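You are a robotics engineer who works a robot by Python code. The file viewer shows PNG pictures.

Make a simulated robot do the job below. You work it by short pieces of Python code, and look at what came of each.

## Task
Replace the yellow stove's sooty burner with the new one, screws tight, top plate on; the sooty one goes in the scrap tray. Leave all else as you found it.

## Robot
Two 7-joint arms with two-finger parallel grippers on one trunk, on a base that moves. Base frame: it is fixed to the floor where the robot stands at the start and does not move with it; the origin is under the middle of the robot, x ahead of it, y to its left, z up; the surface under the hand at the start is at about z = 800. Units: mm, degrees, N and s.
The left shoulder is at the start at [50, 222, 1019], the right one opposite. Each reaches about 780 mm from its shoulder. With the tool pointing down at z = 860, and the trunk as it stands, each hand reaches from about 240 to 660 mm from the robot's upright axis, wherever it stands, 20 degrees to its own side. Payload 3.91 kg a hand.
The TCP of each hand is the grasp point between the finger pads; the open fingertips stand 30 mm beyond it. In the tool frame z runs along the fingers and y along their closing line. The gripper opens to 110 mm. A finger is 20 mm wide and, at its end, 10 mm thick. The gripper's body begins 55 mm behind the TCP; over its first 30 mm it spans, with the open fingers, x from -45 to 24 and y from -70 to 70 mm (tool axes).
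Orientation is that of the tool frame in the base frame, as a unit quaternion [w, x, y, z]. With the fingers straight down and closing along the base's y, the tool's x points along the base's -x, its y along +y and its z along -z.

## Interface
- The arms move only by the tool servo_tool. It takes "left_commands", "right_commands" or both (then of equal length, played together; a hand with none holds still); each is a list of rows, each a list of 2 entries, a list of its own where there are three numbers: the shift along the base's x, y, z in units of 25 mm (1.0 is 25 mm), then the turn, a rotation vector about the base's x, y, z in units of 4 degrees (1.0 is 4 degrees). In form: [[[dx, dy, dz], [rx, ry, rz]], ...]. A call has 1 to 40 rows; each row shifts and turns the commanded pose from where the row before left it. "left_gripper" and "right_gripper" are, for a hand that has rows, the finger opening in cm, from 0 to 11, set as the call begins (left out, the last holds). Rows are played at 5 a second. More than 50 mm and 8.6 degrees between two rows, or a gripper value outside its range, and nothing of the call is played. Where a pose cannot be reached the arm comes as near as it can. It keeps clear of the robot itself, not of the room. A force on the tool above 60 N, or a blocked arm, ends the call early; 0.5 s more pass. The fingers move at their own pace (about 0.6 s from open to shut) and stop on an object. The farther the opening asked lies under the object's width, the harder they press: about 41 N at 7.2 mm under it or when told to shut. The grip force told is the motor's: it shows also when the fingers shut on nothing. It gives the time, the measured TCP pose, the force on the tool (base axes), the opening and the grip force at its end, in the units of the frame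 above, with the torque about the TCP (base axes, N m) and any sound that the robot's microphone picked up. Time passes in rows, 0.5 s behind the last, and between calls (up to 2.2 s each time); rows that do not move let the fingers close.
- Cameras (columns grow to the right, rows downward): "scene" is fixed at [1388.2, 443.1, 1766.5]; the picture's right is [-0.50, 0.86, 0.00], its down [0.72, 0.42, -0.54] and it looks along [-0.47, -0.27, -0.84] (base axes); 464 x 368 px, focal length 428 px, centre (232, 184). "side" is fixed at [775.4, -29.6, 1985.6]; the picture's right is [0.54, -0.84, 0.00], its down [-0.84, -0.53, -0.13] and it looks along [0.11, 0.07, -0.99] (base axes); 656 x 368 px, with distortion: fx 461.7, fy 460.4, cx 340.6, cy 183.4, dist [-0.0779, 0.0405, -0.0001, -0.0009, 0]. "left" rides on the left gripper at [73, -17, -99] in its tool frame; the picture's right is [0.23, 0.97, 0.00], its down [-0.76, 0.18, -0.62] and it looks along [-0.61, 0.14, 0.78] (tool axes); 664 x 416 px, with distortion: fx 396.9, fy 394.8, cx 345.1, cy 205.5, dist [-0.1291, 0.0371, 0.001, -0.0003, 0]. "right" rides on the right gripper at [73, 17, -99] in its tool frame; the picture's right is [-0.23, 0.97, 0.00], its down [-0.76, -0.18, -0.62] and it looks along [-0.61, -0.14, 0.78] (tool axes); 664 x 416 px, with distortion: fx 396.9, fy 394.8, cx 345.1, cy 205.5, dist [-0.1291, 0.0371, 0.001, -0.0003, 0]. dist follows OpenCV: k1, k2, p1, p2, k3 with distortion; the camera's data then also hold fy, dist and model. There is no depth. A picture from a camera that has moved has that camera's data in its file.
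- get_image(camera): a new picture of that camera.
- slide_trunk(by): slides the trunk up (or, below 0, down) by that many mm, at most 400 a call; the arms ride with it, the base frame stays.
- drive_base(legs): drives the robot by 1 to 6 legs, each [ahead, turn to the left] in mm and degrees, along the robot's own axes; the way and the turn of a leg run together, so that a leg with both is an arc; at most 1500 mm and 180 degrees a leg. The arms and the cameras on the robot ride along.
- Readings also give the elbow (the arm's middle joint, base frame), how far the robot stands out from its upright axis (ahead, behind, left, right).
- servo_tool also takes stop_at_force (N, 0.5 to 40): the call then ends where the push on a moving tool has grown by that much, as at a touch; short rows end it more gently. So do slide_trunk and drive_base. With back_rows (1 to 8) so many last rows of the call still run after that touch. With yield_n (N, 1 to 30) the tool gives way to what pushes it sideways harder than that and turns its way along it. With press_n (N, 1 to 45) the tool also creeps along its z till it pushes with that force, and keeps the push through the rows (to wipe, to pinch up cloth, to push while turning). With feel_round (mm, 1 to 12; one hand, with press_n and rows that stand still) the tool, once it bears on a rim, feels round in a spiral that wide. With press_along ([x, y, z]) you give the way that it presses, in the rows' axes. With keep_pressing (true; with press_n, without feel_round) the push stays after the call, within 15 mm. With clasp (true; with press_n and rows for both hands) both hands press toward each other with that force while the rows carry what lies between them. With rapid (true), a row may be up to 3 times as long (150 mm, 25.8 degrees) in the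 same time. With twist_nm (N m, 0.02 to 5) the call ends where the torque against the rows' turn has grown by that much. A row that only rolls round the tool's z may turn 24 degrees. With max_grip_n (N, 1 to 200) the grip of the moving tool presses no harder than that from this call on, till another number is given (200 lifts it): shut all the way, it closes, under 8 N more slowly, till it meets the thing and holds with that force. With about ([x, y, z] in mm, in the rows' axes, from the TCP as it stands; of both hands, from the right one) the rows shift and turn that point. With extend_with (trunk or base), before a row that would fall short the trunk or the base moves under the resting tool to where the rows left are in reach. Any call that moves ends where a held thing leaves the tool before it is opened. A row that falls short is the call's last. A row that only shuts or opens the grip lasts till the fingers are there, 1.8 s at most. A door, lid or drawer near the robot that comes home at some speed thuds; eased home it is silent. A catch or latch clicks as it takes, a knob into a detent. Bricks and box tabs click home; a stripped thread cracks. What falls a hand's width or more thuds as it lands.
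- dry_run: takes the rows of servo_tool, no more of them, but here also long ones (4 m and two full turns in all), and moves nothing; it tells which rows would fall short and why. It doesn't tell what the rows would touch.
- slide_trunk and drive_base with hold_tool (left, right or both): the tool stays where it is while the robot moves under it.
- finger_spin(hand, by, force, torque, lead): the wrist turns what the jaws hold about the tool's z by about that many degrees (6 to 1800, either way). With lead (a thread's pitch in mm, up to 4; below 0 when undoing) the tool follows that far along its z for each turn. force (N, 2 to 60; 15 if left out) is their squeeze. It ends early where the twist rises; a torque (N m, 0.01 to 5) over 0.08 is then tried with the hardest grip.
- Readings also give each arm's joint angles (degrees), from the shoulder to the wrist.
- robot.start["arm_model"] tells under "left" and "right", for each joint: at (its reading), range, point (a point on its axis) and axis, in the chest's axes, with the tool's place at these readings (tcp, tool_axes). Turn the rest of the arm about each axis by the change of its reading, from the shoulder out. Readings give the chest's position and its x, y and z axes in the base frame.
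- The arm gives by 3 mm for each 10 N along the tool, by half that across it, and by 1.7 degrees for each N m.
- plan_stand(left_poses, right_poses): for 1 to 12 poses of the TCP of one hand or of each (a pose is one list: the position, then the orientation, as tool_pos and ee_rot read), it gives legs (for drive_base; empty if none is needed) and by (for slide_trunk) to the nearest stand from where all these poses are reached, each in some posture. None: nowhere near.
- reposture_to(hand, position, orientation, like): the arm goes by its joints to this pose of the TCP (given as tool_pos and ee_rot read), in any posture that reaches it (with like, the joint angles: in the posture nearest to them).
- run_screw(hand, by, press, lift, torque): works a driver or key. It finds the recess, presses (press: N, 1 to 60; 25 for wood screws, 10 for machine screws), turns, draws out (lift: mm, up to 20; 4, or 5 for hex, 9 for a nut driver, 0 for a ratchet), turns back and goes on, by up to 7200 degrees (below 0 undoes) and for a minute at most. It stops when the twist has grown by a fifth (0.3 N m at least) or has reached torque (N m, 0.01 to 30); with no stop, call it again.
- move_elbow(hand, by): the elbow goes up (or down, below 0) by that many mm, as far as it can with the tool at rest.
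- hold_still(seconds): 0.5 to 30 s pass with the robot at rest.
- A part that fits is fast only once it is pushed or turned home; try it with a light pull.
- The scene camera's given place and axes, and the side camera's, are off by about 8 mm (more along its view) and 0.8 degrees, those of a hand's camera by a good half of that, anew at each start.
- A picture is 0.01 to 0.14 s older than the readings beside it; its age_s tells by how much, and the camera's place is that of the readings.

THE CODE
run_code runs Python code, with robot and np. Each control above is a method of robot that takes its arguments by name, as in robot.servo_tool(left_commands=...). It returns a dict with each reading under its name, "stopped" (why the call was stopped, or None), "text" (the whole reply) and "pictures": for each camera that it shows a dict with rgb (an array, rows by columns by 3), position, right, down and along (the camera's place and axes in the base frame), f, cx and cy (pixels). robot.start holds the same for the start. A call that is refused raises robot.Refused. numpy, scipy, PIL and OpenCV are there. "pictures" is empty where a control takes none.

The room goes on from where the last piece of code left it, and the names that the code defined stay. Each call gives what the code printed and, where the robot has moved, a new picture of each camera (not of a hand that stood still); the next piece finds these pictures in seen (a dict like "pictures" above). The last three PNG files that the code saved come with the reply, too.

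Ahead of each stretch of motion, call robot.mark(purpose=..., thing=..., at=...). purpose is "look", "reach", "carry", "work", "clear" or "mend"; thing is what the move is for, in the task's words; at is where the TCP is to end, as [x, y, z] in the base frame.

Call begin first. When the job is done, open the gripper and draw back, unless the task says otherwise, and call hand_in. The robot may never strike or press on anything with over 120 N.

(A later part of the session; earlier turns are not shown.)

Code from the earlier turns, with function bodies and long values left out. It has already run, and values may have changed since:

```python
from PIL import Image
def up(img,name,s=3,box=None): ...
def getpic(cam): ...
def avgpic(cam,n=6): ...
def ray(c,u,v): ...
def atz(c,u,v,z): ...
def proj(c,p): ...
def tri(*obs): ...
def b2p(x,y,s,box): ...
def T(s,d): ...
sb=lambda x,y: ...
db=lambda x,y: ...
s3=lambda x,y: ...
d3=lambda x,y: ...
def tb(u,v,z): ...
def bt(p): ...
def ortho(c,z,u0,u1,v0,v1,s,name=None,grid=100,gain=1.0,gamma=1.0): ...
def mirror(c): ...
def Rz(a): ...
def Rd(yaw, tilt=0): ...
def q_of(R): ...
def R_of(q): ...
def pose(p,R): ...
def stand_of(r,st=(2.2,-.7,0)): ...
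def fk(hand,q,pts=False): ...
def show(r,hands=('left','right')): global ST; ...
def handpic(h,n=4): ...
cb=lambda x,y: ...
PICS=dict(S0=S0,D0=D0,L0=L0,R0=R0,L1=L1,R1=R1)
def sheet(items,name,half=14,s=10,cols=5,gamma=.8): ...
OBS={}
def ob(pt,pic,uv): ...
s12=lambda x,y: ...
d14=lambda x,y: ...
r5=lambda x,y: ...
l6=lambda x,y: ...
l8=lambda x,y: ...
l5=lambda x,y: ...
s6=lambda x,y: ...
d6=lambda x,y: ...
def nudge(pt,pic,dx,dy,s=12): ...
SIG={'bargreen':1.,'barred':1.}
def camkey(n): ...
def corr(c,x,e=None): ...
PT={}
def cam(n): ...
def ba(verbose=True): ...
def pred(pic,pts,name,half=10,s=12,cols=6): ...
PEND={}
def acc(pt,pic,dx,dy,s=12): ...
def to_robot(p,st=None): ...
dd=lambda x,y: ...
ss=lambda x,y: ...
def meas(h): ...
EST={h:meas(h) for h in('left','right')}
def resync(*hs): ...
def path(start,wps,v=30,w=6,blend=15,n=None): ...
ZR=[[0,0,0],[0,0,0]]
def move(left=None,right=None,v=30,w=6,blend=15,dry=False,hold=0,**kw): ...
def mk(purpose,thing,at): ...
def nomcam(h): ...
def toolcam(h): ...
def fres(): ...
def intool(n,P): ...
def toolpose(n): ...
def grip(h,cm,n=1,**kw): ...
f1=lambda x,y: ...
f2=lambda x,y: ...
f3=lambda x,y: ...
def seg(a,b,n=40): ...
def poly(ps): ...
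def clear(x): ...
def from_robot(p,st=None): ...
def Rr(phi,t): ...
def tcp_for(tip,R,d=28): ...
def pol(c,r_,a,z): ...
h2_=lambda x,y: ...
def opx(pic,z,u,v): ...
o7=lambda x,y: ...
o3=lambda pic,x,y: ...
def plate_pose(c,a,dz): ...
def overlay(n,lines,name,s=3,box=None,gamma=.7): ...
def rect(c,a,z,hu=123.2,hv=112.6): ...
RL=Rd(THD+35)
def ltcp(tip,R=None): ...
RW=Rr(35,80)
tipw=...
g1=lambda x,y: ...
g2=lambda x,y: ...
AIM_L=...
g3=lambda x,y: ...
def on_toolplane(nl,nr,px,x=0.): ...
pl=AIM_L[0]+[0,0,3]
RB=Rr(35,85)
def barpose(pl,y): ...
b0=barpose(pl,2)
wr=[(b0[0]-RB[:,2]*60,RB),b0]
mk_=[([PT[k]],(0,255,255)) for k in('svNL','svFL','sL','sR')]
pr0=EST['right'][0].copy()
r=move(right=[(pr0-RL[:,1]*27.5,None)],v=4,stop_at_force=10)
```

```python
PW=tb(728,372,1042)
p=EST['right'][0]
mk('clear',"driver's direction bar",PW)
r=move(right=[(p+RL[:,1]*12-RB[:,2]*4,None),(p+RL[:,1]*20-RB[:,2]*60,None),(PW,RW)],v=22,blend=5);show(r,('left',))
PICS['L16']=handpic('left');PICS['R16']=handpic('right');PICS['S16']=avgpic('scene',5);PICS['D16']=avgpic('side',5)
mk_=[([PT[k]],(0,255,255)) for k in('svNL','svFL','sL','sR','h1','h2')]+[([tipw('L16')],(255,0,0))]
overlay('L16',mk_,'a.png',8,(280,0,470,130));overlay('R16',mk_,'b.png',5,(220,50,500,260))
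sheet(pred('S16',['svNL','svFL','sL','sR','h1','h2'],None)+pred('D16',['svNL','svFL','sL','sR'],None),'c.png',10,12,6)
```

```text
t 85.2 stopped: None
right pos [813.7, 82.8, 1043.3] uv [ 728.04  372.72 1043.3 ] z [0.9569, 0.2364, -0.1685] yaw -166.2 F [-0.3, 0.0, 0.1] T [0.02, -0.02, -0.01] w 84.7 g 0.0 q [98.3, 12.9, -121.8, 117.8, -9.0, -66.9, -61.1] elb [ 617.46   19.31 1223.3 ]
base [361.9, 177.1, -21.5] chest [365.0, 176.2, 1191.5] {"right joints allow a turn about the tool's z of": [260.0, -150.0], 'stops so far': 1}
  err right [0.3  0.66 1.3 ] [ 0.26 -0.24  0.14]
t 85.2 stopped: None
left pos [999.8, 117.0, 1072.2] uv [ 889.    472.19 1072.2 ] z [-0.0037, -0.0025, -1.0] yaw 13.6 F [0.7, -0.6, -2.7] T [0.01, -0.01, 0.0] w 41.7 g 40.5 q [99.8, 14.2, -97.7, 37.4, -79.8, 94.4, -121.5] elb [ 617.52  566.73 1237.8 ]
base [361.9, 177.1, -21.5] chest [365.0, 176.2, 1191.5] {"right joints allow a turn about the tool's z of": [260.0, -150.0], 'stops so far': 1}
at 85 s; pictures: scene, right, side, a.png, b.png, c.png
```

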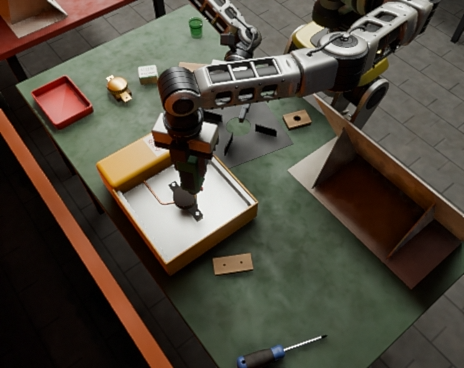

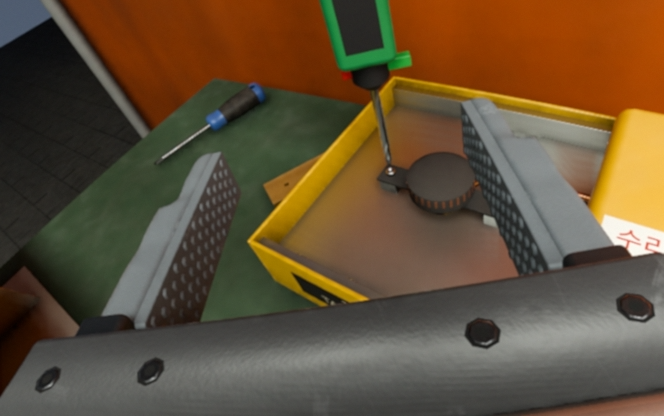

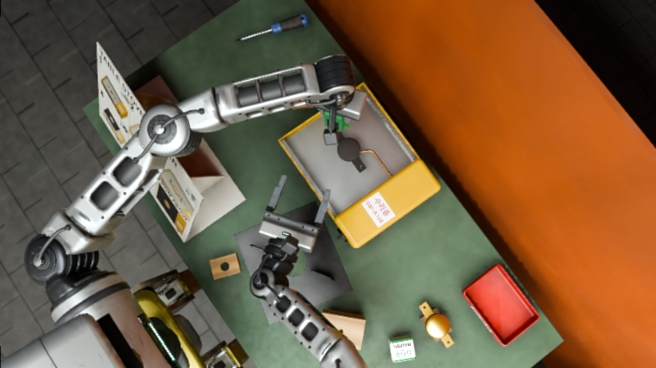

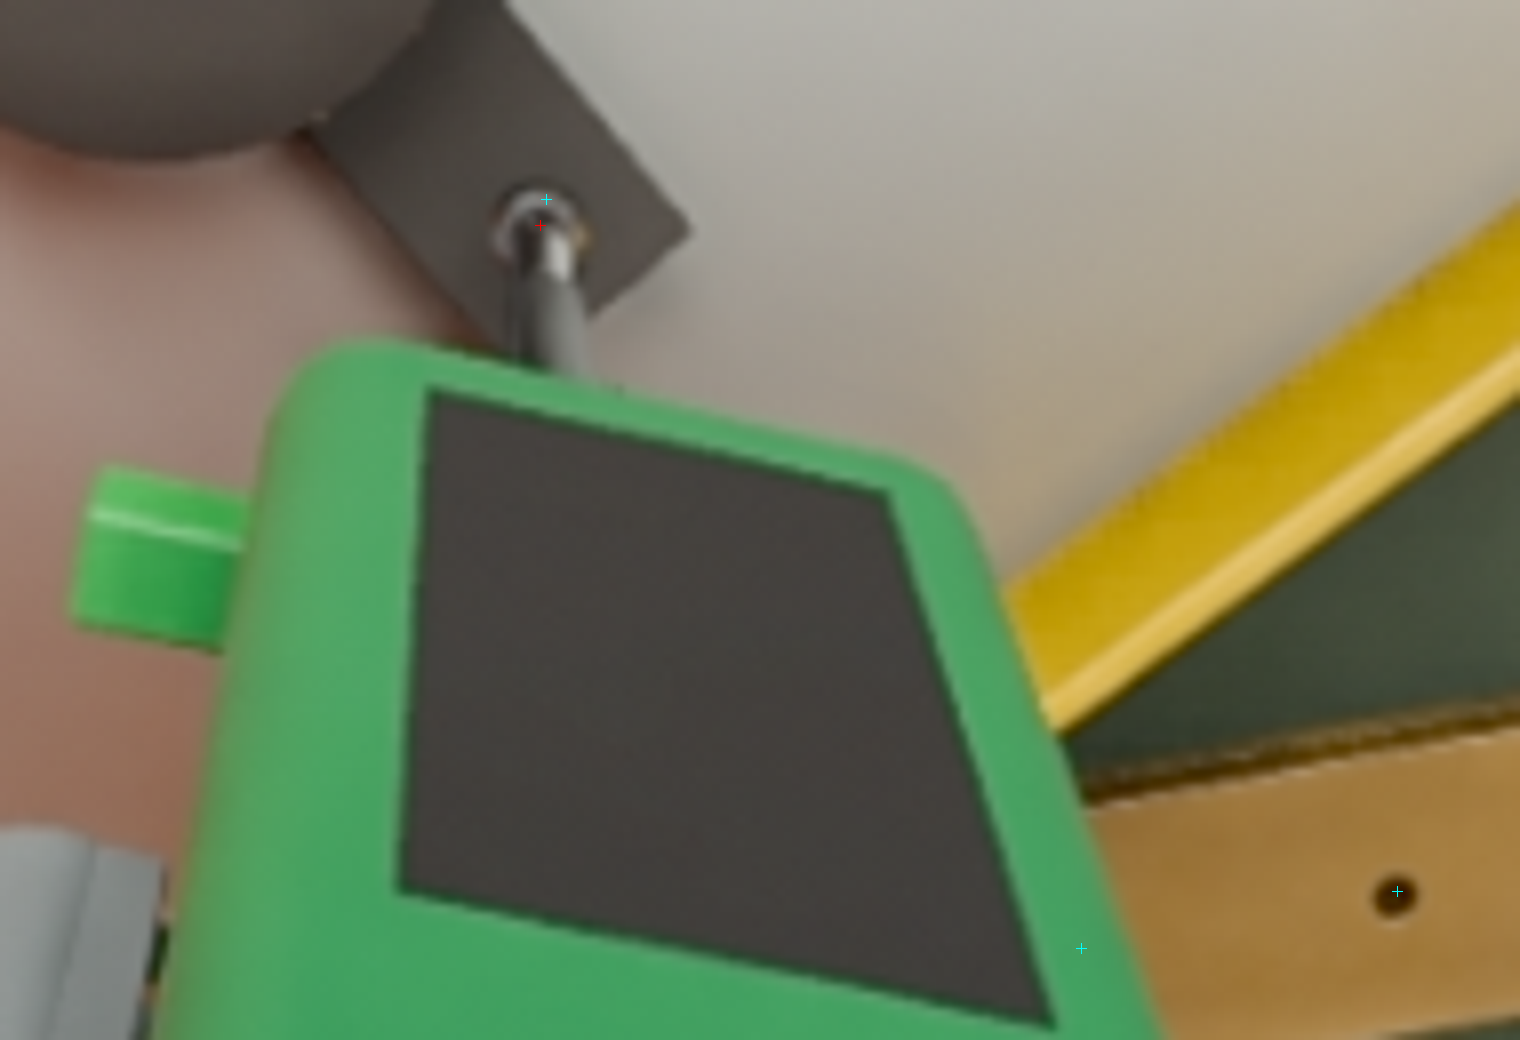

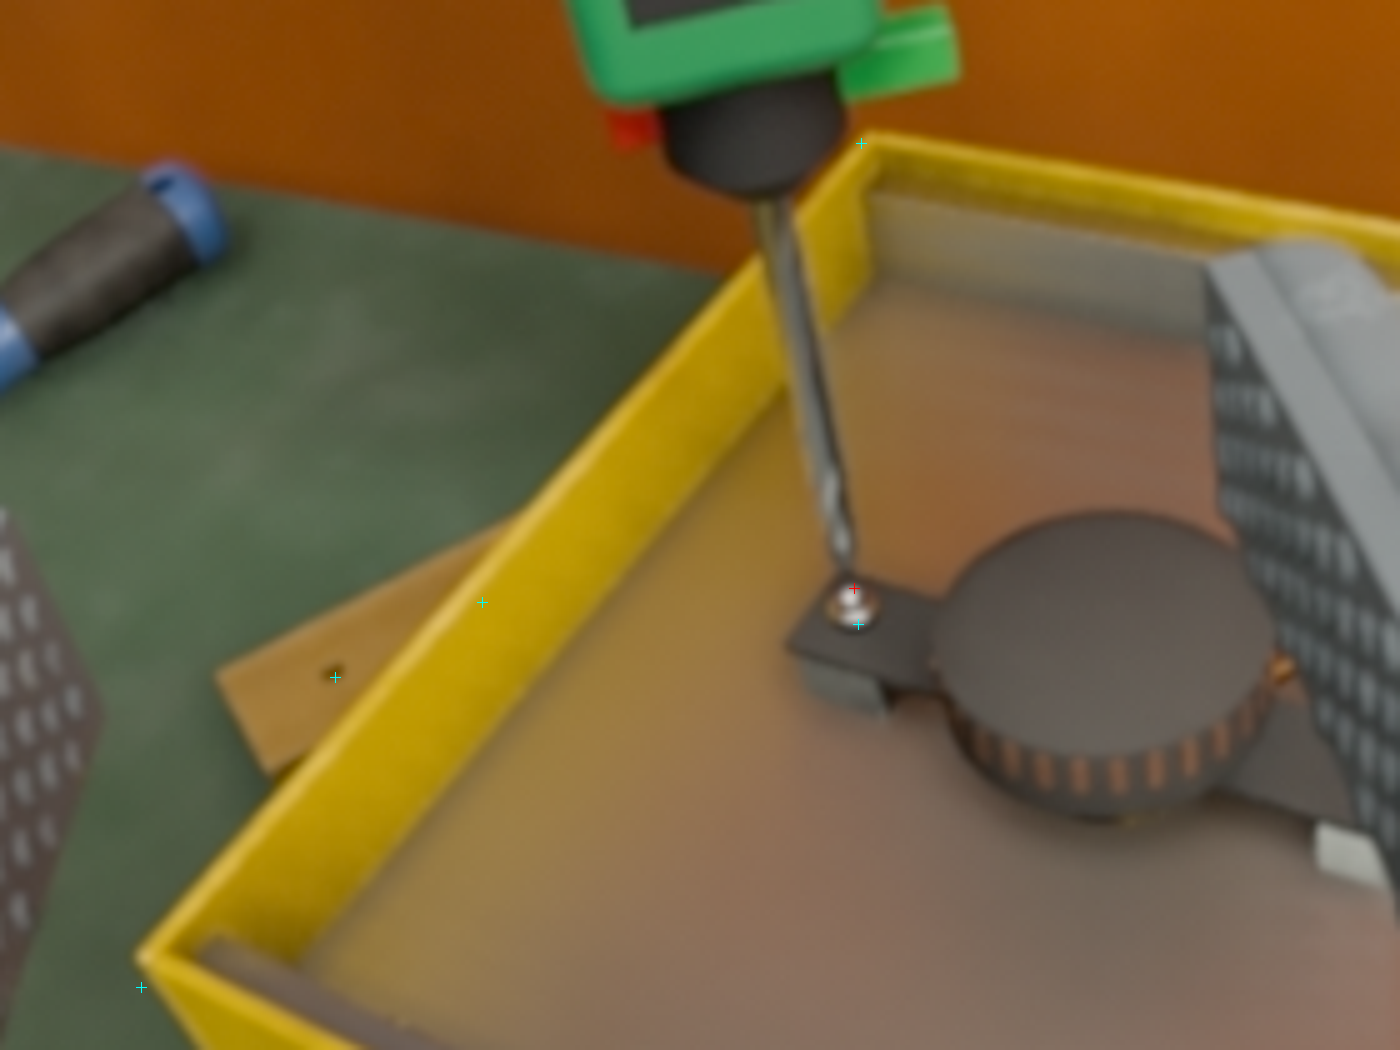

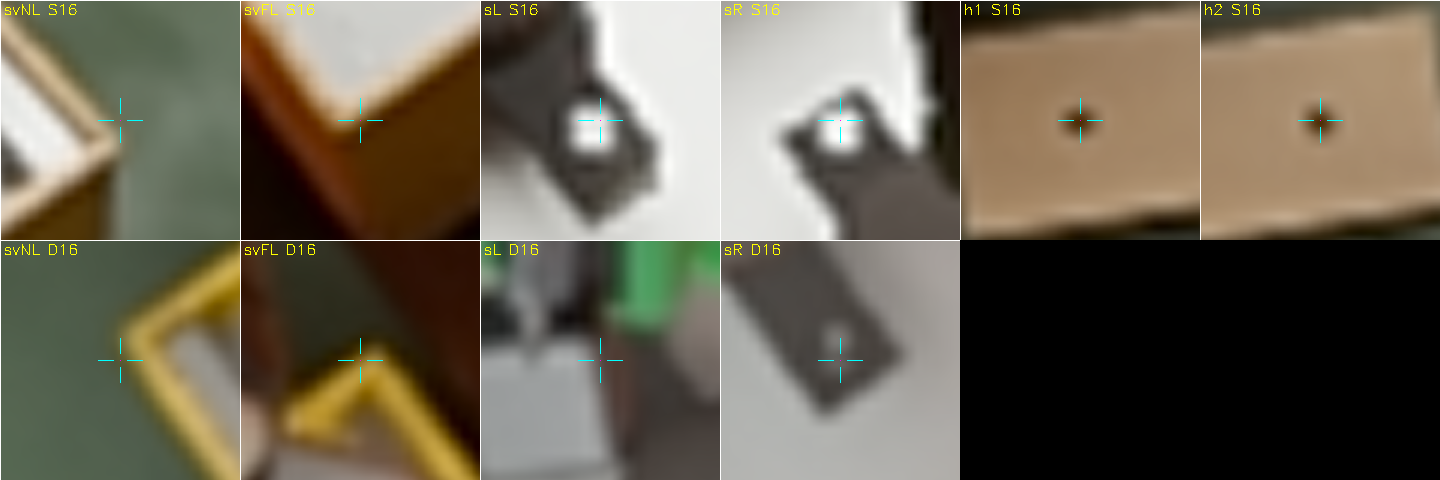

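```python
g4=lambda x,y:b2p(x,y,5,(220,50))
ob('h2','L16',g1(1394,896));ob('h2','R16',g4(333,674))
ob('sL2','L16',g1(542,238));ob('sL2','R16',g4(852,606));ob('sL2','S16',PEND[('sL','S16')]+np.array([-11,8])/12)
ob('earLn2','L16',g1(692,231));ob('earLn2','R16',g4(785,644));SIG['earLn2']=.6
ob('sR2','S16',PEND[('sR','S16')]+np.array([0,9])/12);ob('sR2','D16',PEND[('sR','D16')]+np.array([-2,-19])/12)
ob('svNL2','S16',PEND[('svNL','S16')]+np.array([-2,26])/12);ob('svNL2','D16',PEND[('svNL','D16')]+np.array([-1,-28])/12);ob('svNL2','R16',g4(134,957))
ob('svFL2','S16',PEND[('svFL','S16')]+np.array([-19,12])/12);ob('svFL2','D16',PEND[('svFL','D16')]+np.array([18,-14])/12);ob('svFL2','R16',g4(867,129))
ob('tip16','L16',OBS[('tip5','L5')]);ob('tip16','R16',g4(848,578));SIG['tip16']=.6
ba(['sL','sR','sL2','sR2','svNL','svNL2','svFL','svFL2','tip16','h2'])
print([intool(a,PT[b]) for a,b in [('L5','tip5'),('L12','tip12'),('L16','tip16')]])
o,d=ray(toolcam('left'),*OBS[('tip5','L5')]);TIP=o+d*(197.3-o[2])/d[2];print(TIP)
d=PT['sL2']+[0,0,6]-tipw('L16');print(d,bt(d))
if np.linalg.norm(d[:2])<5:
    mk('reach','left screw',EST['left'][0]+d)
    r=move(left=[(EST['left'][0]+d,None)],v=10)
    AIM_L=EST['left']
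    mk('work','left screw',EST['left'][0])
    r=robot.run_screw(hand='left',by=-7200,press=12,lift=8);show(r,('left',));resync('left')
    PICS['L17']=handpic('left');PICS['R17']=handpic('right')
    overlay('L17',[],'a.png',8,(280,0,420,80));overlay('R17',[([PT['sL2']],(0,255,255))],'b.png',7,(320,100,480,230));print(bt(tipw('L17')))
```

```text
cost 59.39603199513853 208
scene [ 2.23 -3.22 15.32 -0.38 -0.33  0.59] +- [2.47 3.28 2.05 0.17 0.13 0.1 ]
side [ 2.84  0.82 -2.53 -0.15  0.19  0.4 ] +- [2.91 3.36 1.3  0.16 0.15 0.07]
left [-3.45  2.54 -2.36 -0.12  0.14  0.46] +- [0.37 0.37 0.59 0.08 0.08 0.08]
right [ 0.78 -3.67  5.97 -0.74  0.22 -0.13] +- [0.37 0.37 0.6  0.08 0.08 0.1 ]
svNL [902.44 226.84 876.41] uv [758.39 539.16 876.41] +- [0.6 0.6 0.9]
svFL [1142.06  130.78  877.17] uv [1016.54  536.7   877.17] +- [0.9 0.7 1.1]
h2 [1035.74  255.52  809.64] uv [872.18 614.3  809.64] +- [0.7 0.6 1. ]
sL [997.51 116.05 864.77] uv [887.22 470.47 864.77] +- [0.6 0.5 1. ]
sR [958.35  19.45 865.42] uv [885.82 366.24 865.42] +- [0.8 0.5 1.1]
sL2 [1000.15  116.9   866.28] uv [889.37 472.22 866.28] +- [0.7 0.5 1.1]
sR2 [961.16  21.82 867.61] uv [887.58 369.47 867.61] +- [0.9 0.8 1.9]
svNL2 [907.74 229.69 876.67] uv [762.3  543.74 876.67] +- [0.7 0.7 1.1]
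svFL2 [1146.04  129.27  877.68] uv [1020.8   536.74  877.68] +- [0.9 0.7 1.1]
tip16 [996.61 115.18 877.23] uv [886.69 469.33 877.23] +- [0.9 0.6 1.5]
  res phole L6 [-0.15 -1.24]
[array([  0.46,  -0.36, 198.36]), array([  1.  ,  -0.35, 196.8 ]), array([  1.34,  -0.36, 195.19])]
[  0.85  -0.48 197.3 ]
[ 3.05  1.72 -2.84] [ 2.22  2.71 -2.84]
t 85.8 stopped: None
left pos [1000.5, 118.8, 1070.1] uv [ 889.    474.12 1070.1 ] z [-0.0037, -0.0025, -1.0] yaw 13.6 F [-0.4, -0.2, -2.9] T [-0.01, 0.0, 0.02] w 41.7 g 40.6 q [99.5, 14.2, -97.8, 36.6, -79.9, 94.2, -122.3] elb [ 617.72  568.95 1234.6 ]
base [361.9, 177.1, -21.5] chest [365.0, 176.3, 1191.5] {"left joints allow a turn about the tool's z of": [50.0, -290.0], 'stops so far': 1}
  err left [-0.65  1.02  0.73] [-0.14  0.21 -0.15]
t 111.8 stopped: it comes no further out
left pos [999.5, 116.9, 1063.5] uv [ 888.76  471.98 1063.5 ] z [0.0037, 0.0025, -1.0] yaw 13.4 F [-0.9, 0.3, -4.1] T [-0.01, 0.0, 0.01] w 41.7 g 40.7 q [99.0, 14.3, -97.8, 37.8, -80.6, 93.5, -121.4] elb [ 616.29  569.04 1232.8 ]
base [361.9, 177.1, -21.5] chest [365.0, 176.2, 1191.5] {'stops so far': 1, 'turned': 0.0}
[889.14 471.55 865.7 ]
at 112 s; pictures: scene, left, side, a.png, b.png
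```

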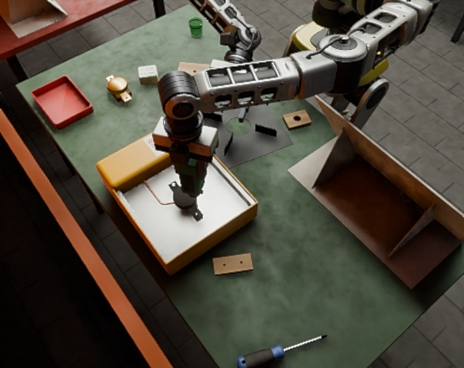

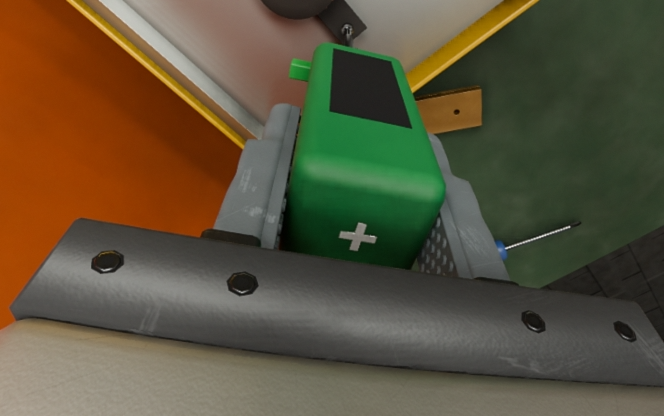

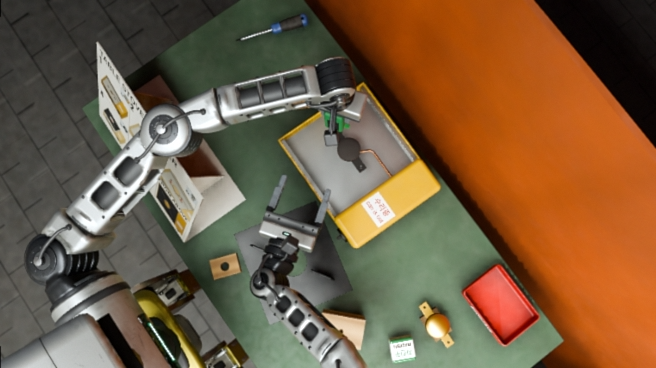

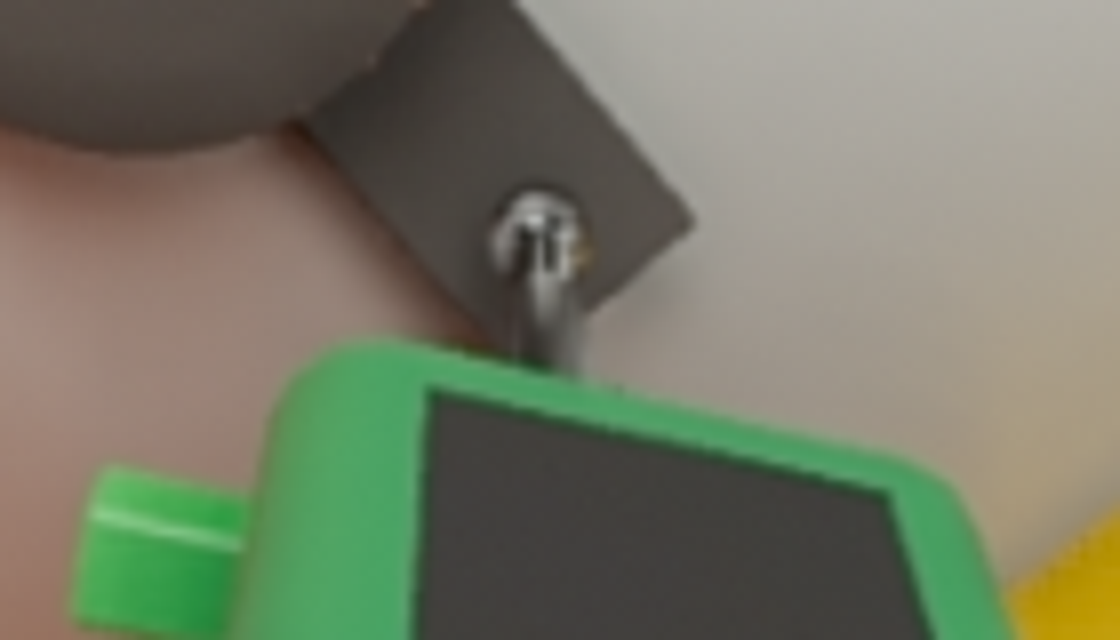

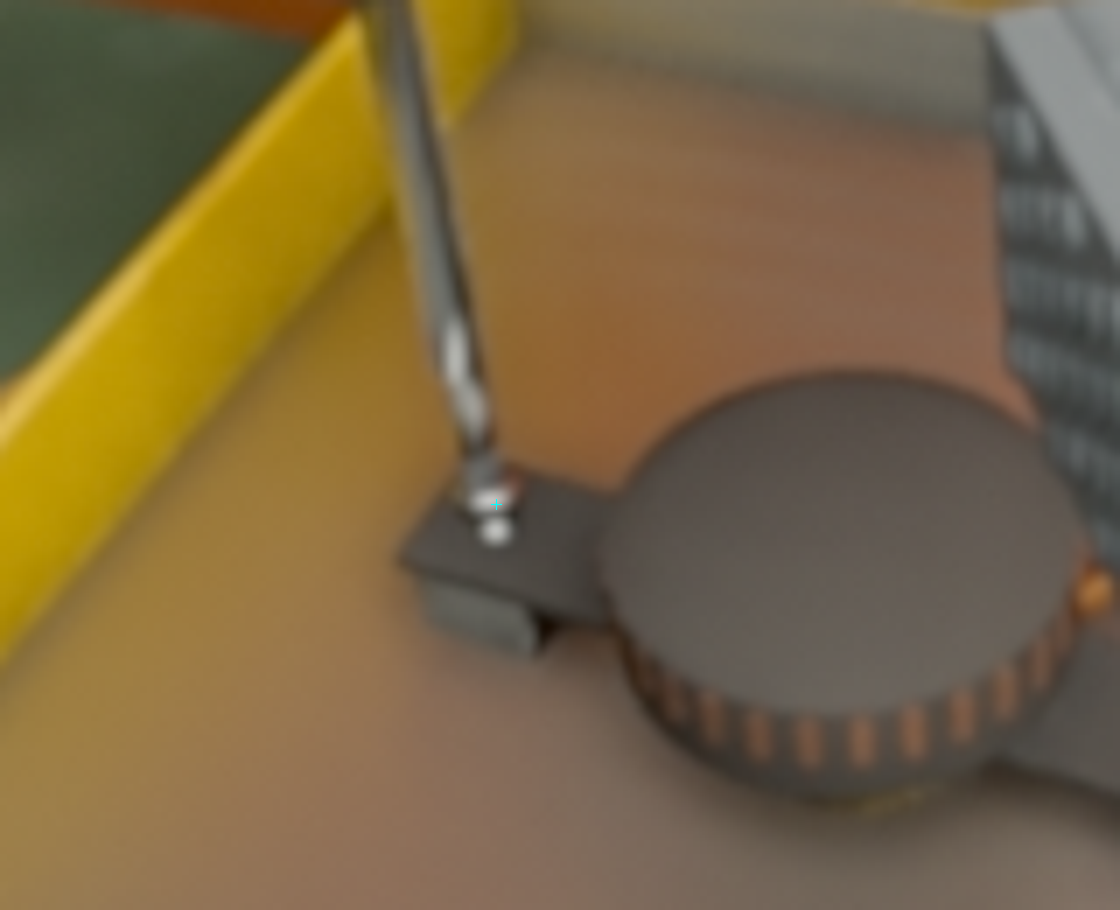

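```python
OUT_L=tipw('L17')
mk('carry','left screw',EST['left'][0]+[0,0,28])
r=move(left=[(EST['left'][0]+[0,0,28],None)],v=4,stop_at_force=6)
PICS['L18']=handpic('left');PICS['R18']=handpic('right',8)
overlay('L18',[],'a.png',8,(280,0,420,80));overlay('R18',[([tipw('L18')],(255,0,0))],'b.png',10,(335,100,440,200));print(bt(tipw('L18')))
```

```text
t 113.9 stopped: None
left pos [999.0, 116.5, 1091.1] uv [ 888.44  471.43 1091.1 ] z [0.0055, 0.0047, -1.0] yaw 13.4 F [0.6, 0.5, -3.0] T [0.0, 0.01, 0.0] w 41.7 g 41.0 q [101.4, 12.8, -97.2, 34.8, -80.2, 96.5, -122.8] elb [ 618.24  561.85 1247.1 ]
base [361.9, 177.1, -21.5] chest [365.0, 176.2, 1191.5] {"left joints allow a turn about the tool's z of": [50.0, -290.0], 'stops so far': 1}
  err left [-0.5 -0.4 -0.4] [ 0.13 -0.1   0.  ]
[888.57 471.66 893.53]
at 114 s; pictures: scene, left, side, a.png, b.png
```

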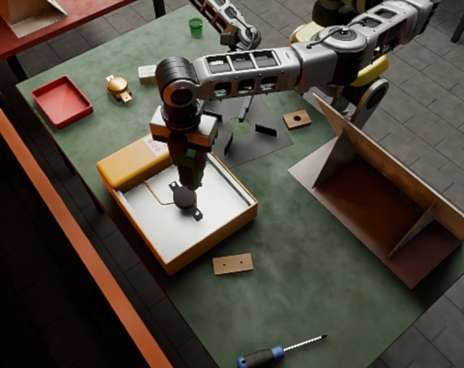

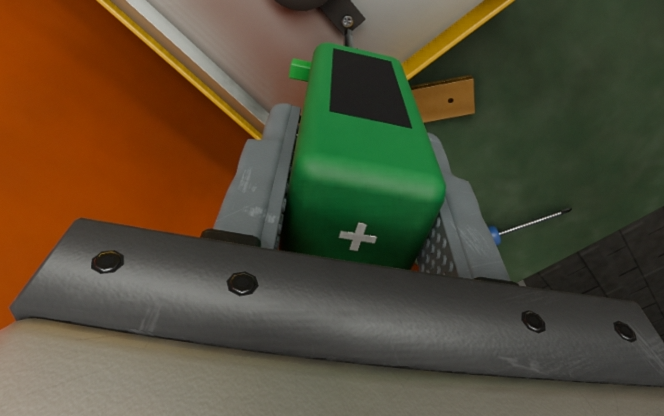

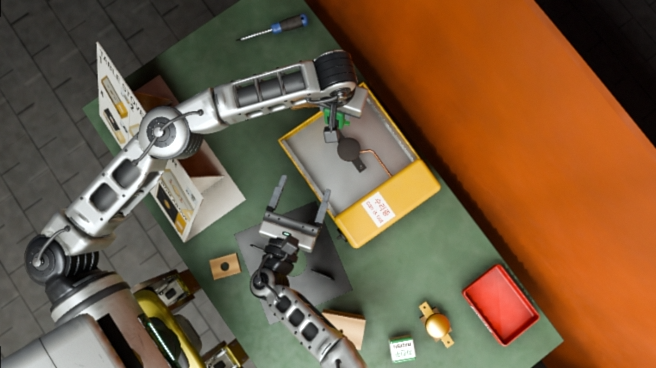

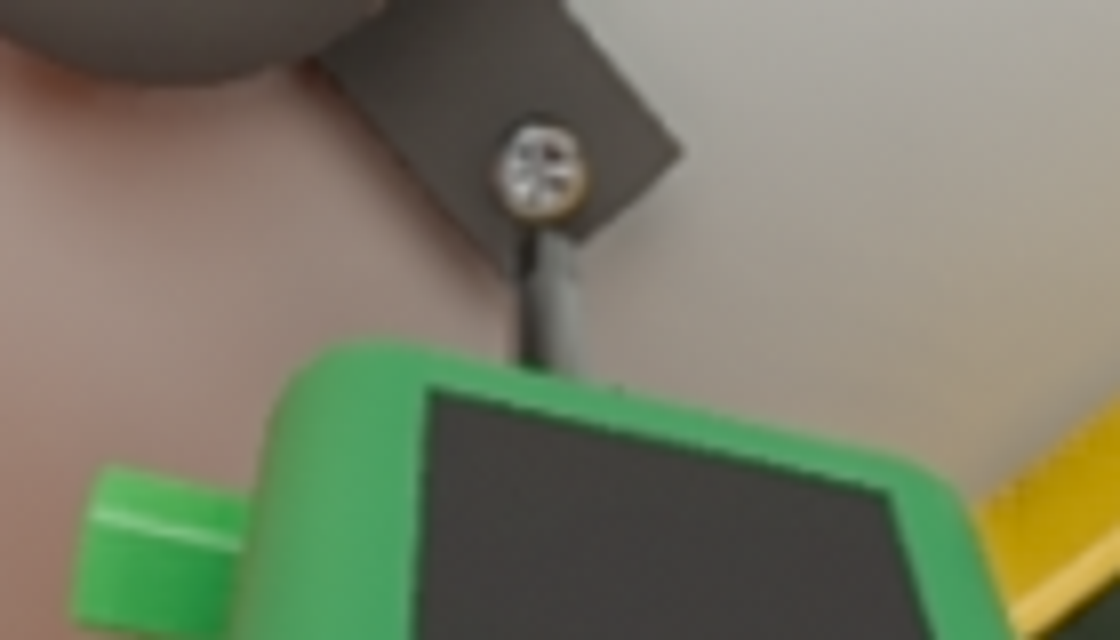

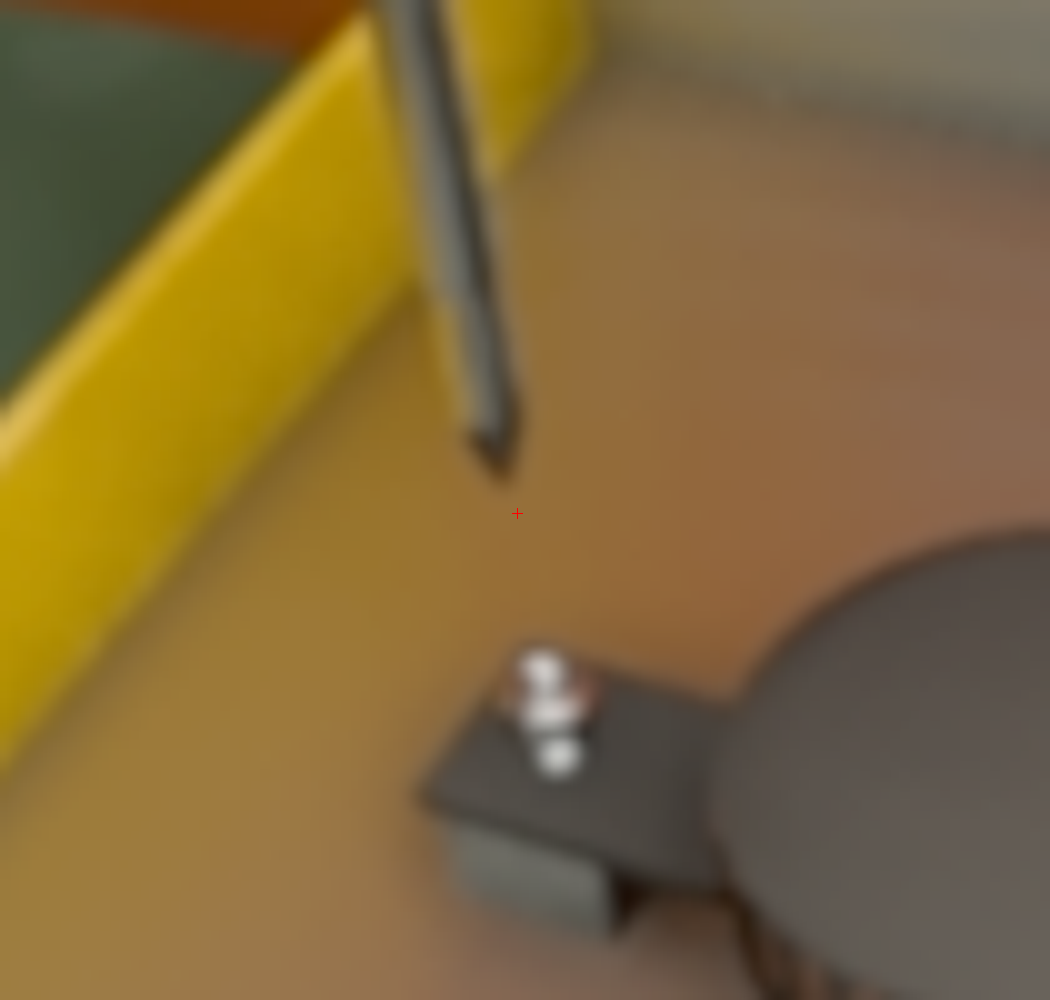

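```python
hd_=atz(cam('L18'),*g1(541,172),869.5);print(bt(hd_),bt(OUT_L))
d=hd_+[0,0,4]-tipw('L18');print(d)
mk('mend','left screw',EST['left'][0]+d)
r=move(left=[(EST['left'][0]+d,None)],v=10)
mk('work','left screw',EST['left'][0]+[0,0,12])
r=robot.run_screw(hand='left',by=-360,press=6,lift=20);show(r,('left',));resync('left')
PICS['L19']=handpic('left');PICS['R19']=handpic('right',8)
overlay('L19',[],'a.png',8,(280,0,420,80));overlay('R19',[([tipw('L19')],(255,0,0))],'b.png',10,(335,100,440,200));print(bt(tipw('L19')))
```

```text
[889.01 472.78 869.5 ] [889.14 471.55 865.7 ]
[  0.82   0.89 -20.03]
t 115.2 stopped: None
left pos [1001.3, 116.3, 1070.7] uv [ 890.66  472.08 1070.7 ] z [0.0035, 0.0044, -1.0] yaw 13.4 F [0.2, -0.6, -4.0] T [0.0, 0.01, 0.0] w 41.7 g 40.7 q [99.5, 13.6, -97.5, 36.2, -80.7, 94.4, -122.3] elb [ 619.04  566.68 1235.6 ]
base [361.9, 177.1, -21.5] chest [365.1, 176.2, 1191.5] {"left joints allow a turn about the tool's z of": [50.0, -290.0], 'stops so far': 1}
  err left [ 1.13 -1.37 -0.65] [0.08 0.04 0.  ]
t 208.3 stopped: the bit has found no recess
left pos [999.3, 116.0, 1064.9] uv [ 888.9   471.07 1064.9 ] z [-0.002, 0.0087, -1.0] yaw 79.6 F [0.0, -0.1, -3.4] T [-0.01, 0.0, 0.01] w 41.7 g 40.4 q [98.8, 13.6, -97.2, 36.5, -81.1, 94.2, -55.8] elb [ 619.46  566.41 1232.9 ]
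base [361.9, 177.1, -21.5] chest [365.0, 176.2, 1191.5] {'stops so far': 1, 'turned': 0.0}
[889.05 471.   867.39]
at 208 s; pictures: scene, left, side, a.png, b.png
```

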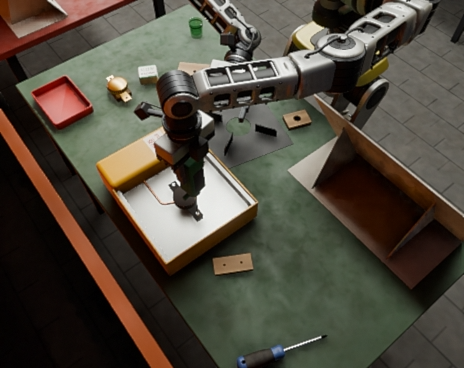

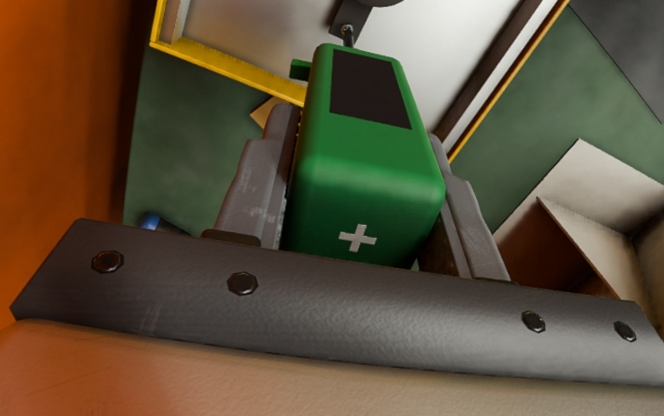

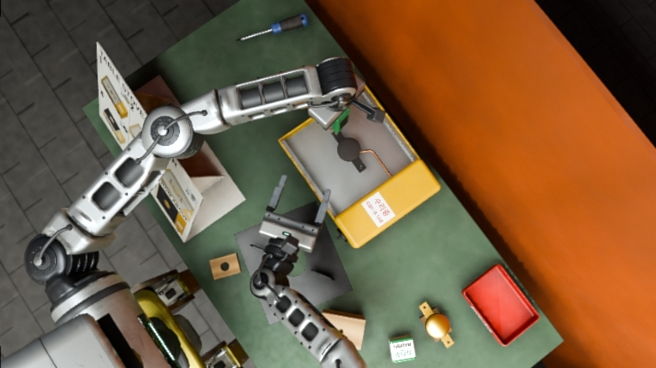

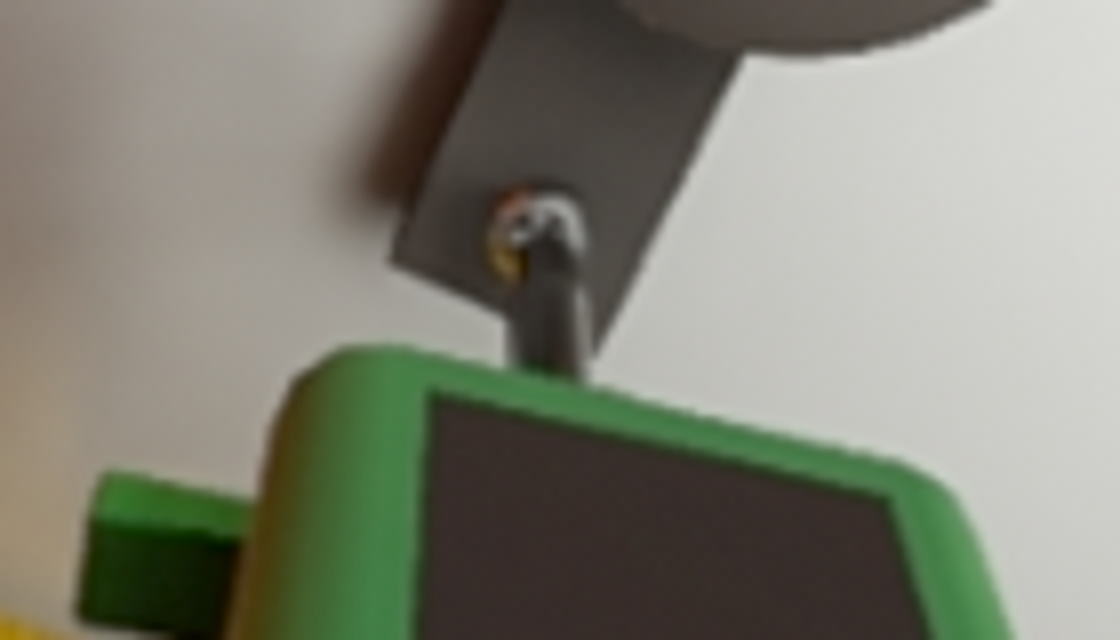

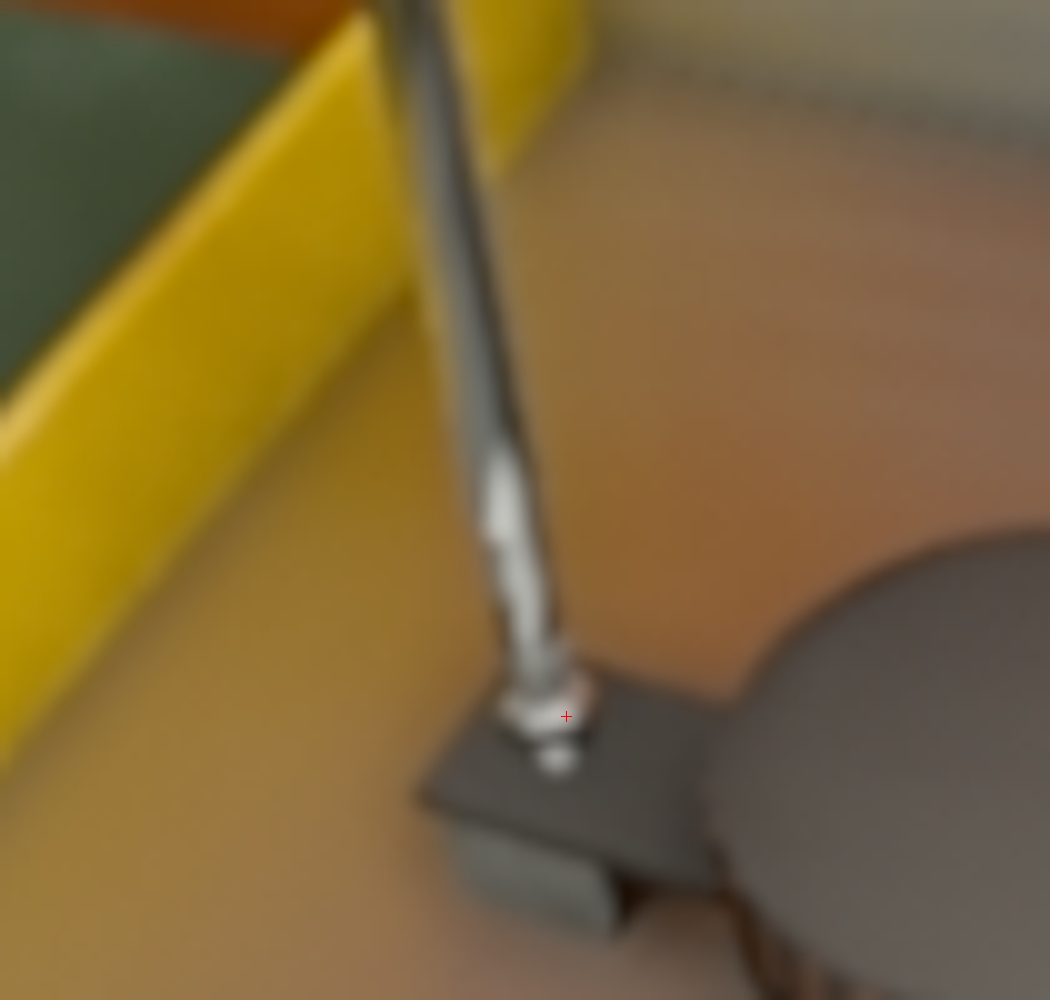

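```python
mk('mend','left screw',EST['left'][0])
r=robot.servo_tool(left_commands=[ZR]*14,press_n=13);show(r,('left',));resync('left')
PICS['L20']=handpic('left');PICS['R20']=handpic('right',8)
overlay('L20',[],'a.png',8,(280,0,420,80));overlay('R20',[([tipw('L20')],(255,0,0))],'b.png',10,(335,100,440,200));print(bt(tipw('L20')))
```

```text
t 211.5 stopped: None
left pos [1000.2, 116.6, 1063.1] uv [ 889.52  471.96 1063.1 ] z [0.0033, 0.0054, -1.0] yaw 79.6 F [0.5, 0.2, 9.5] T [0.02, 0.04, -0.01] w 41.7 g 40.7 q [98.5, 13.9, -97.2, 37.1, -81.2, 93.7, -55.6] elb [ 617.67  565.5  1232.5 ]
base [361.9, 177.1, -21.5] chest [363.0, 176.1, 1190.1] {'left_mean force': [-0.11, 0.24, 8.74], 'right_mean force': [-0.09, 0.0, 0.03], "left joints allow a turn about the tool's z of": [110.0, -230.0], 'stops so far': 1}
[890.69 471.3  865.1 ]
at 213 s; pictures: scene, side, a.png, b.png
```

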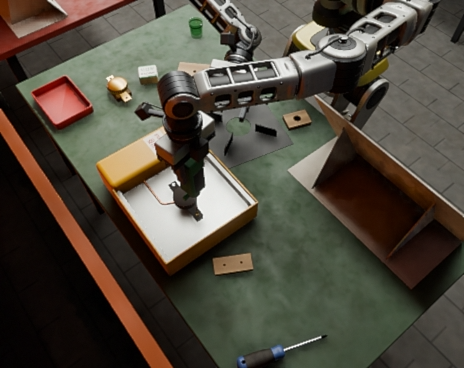

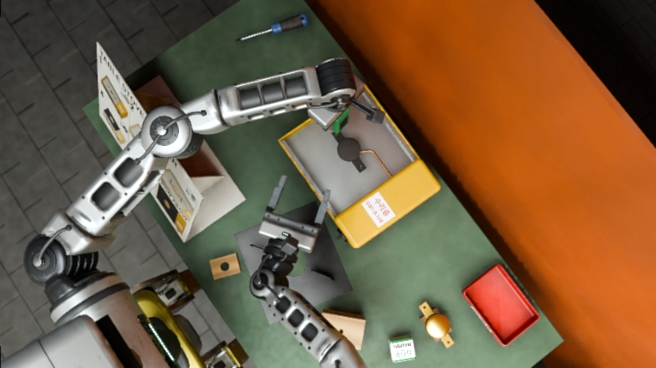

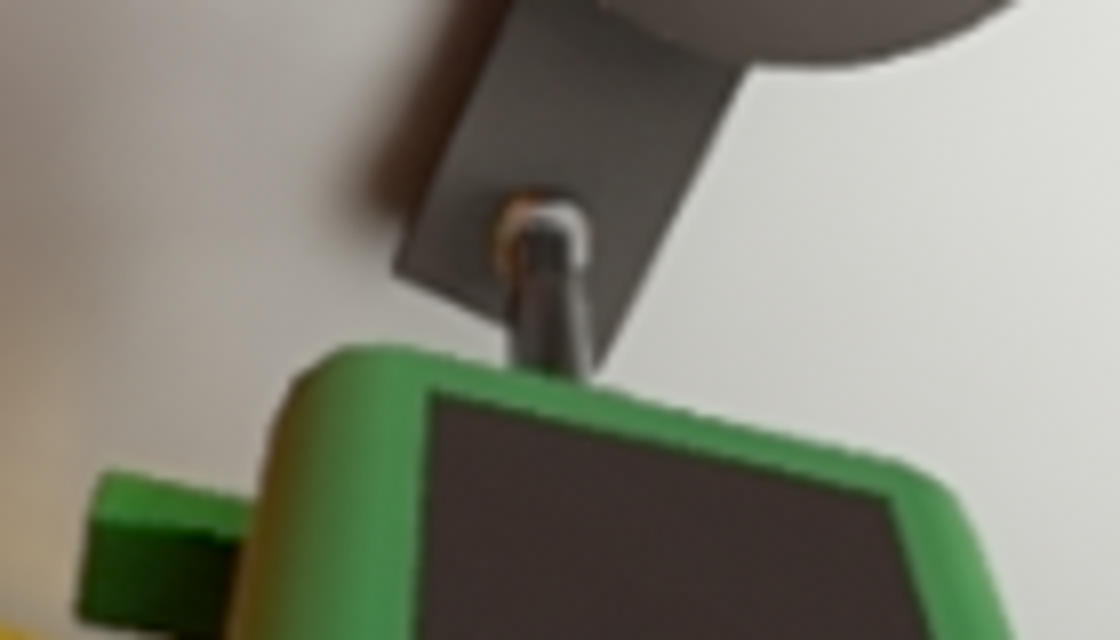

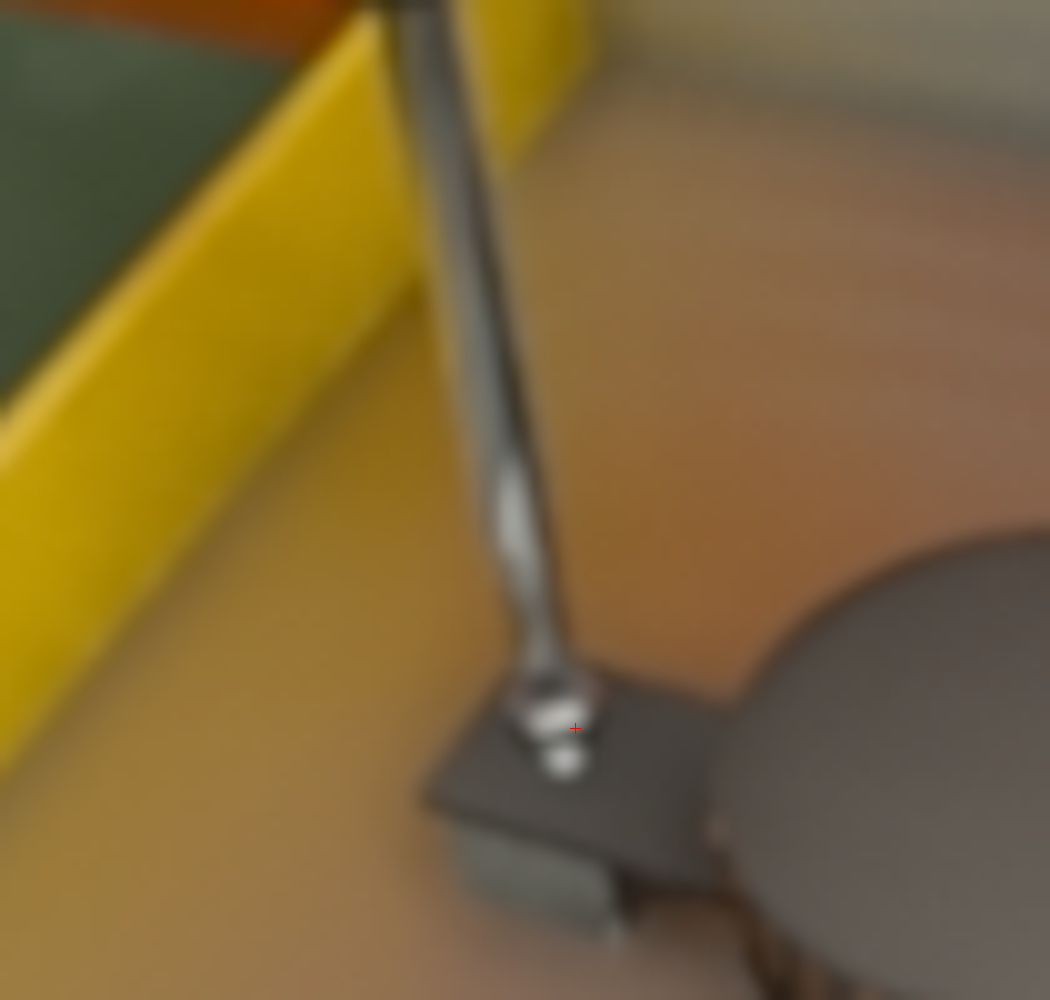

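```python
mk('carry','left screw',EST['left'][0]+[0,0,25])
def dz_rows(steps): return [[[0,0,s/25],[0,0,0]] for s in steps]
r=robot.servo_tool(left_commands=dz_rows([.6]*16)+[ZR]*3);show(r,('left',));resync('left')
PICS['L21']=handpic('left');PICS['R21']=handpic('right',8)
overlay('L21',[],'a.png',8,(280,0,420,80));overlay('R21',[([tipw('L21')],(255,0,0))],'b.png',10,(335,100,440,200));print(bt(tipw('L21')))
```

```text
t 216.7 stopped: None
left pos [1001.0, 115.4, 1063.6] uv [ 890.7   471.13 1063.6 ] z [-0.0008, 0.0072, -1.0] yaw 79.6 F [0.1, -0.2, -2.9] T [-0.08, -0.04, 0.02] w 41.7 g 40.5 q [98.8, 13.9, -97.1, 37.2, -81.2, 94.0, -55.5] elb [ 615.85  567.69 1232.  ]
base [361.9, 177.1, -21.5] chest [364.4, 175.3, 1190.8] {'left_mean force': [0.47, -0.25, -3.28], 'right_mean force': [-0.03, 0.0, 0.19], "left joints allow a turn about the tool's z of": [110.0, -230.0], 'stops so far': 1}
[890.48 472.11 865.24]
at 217 s; pictures: scene, side, a.png, b.png
```

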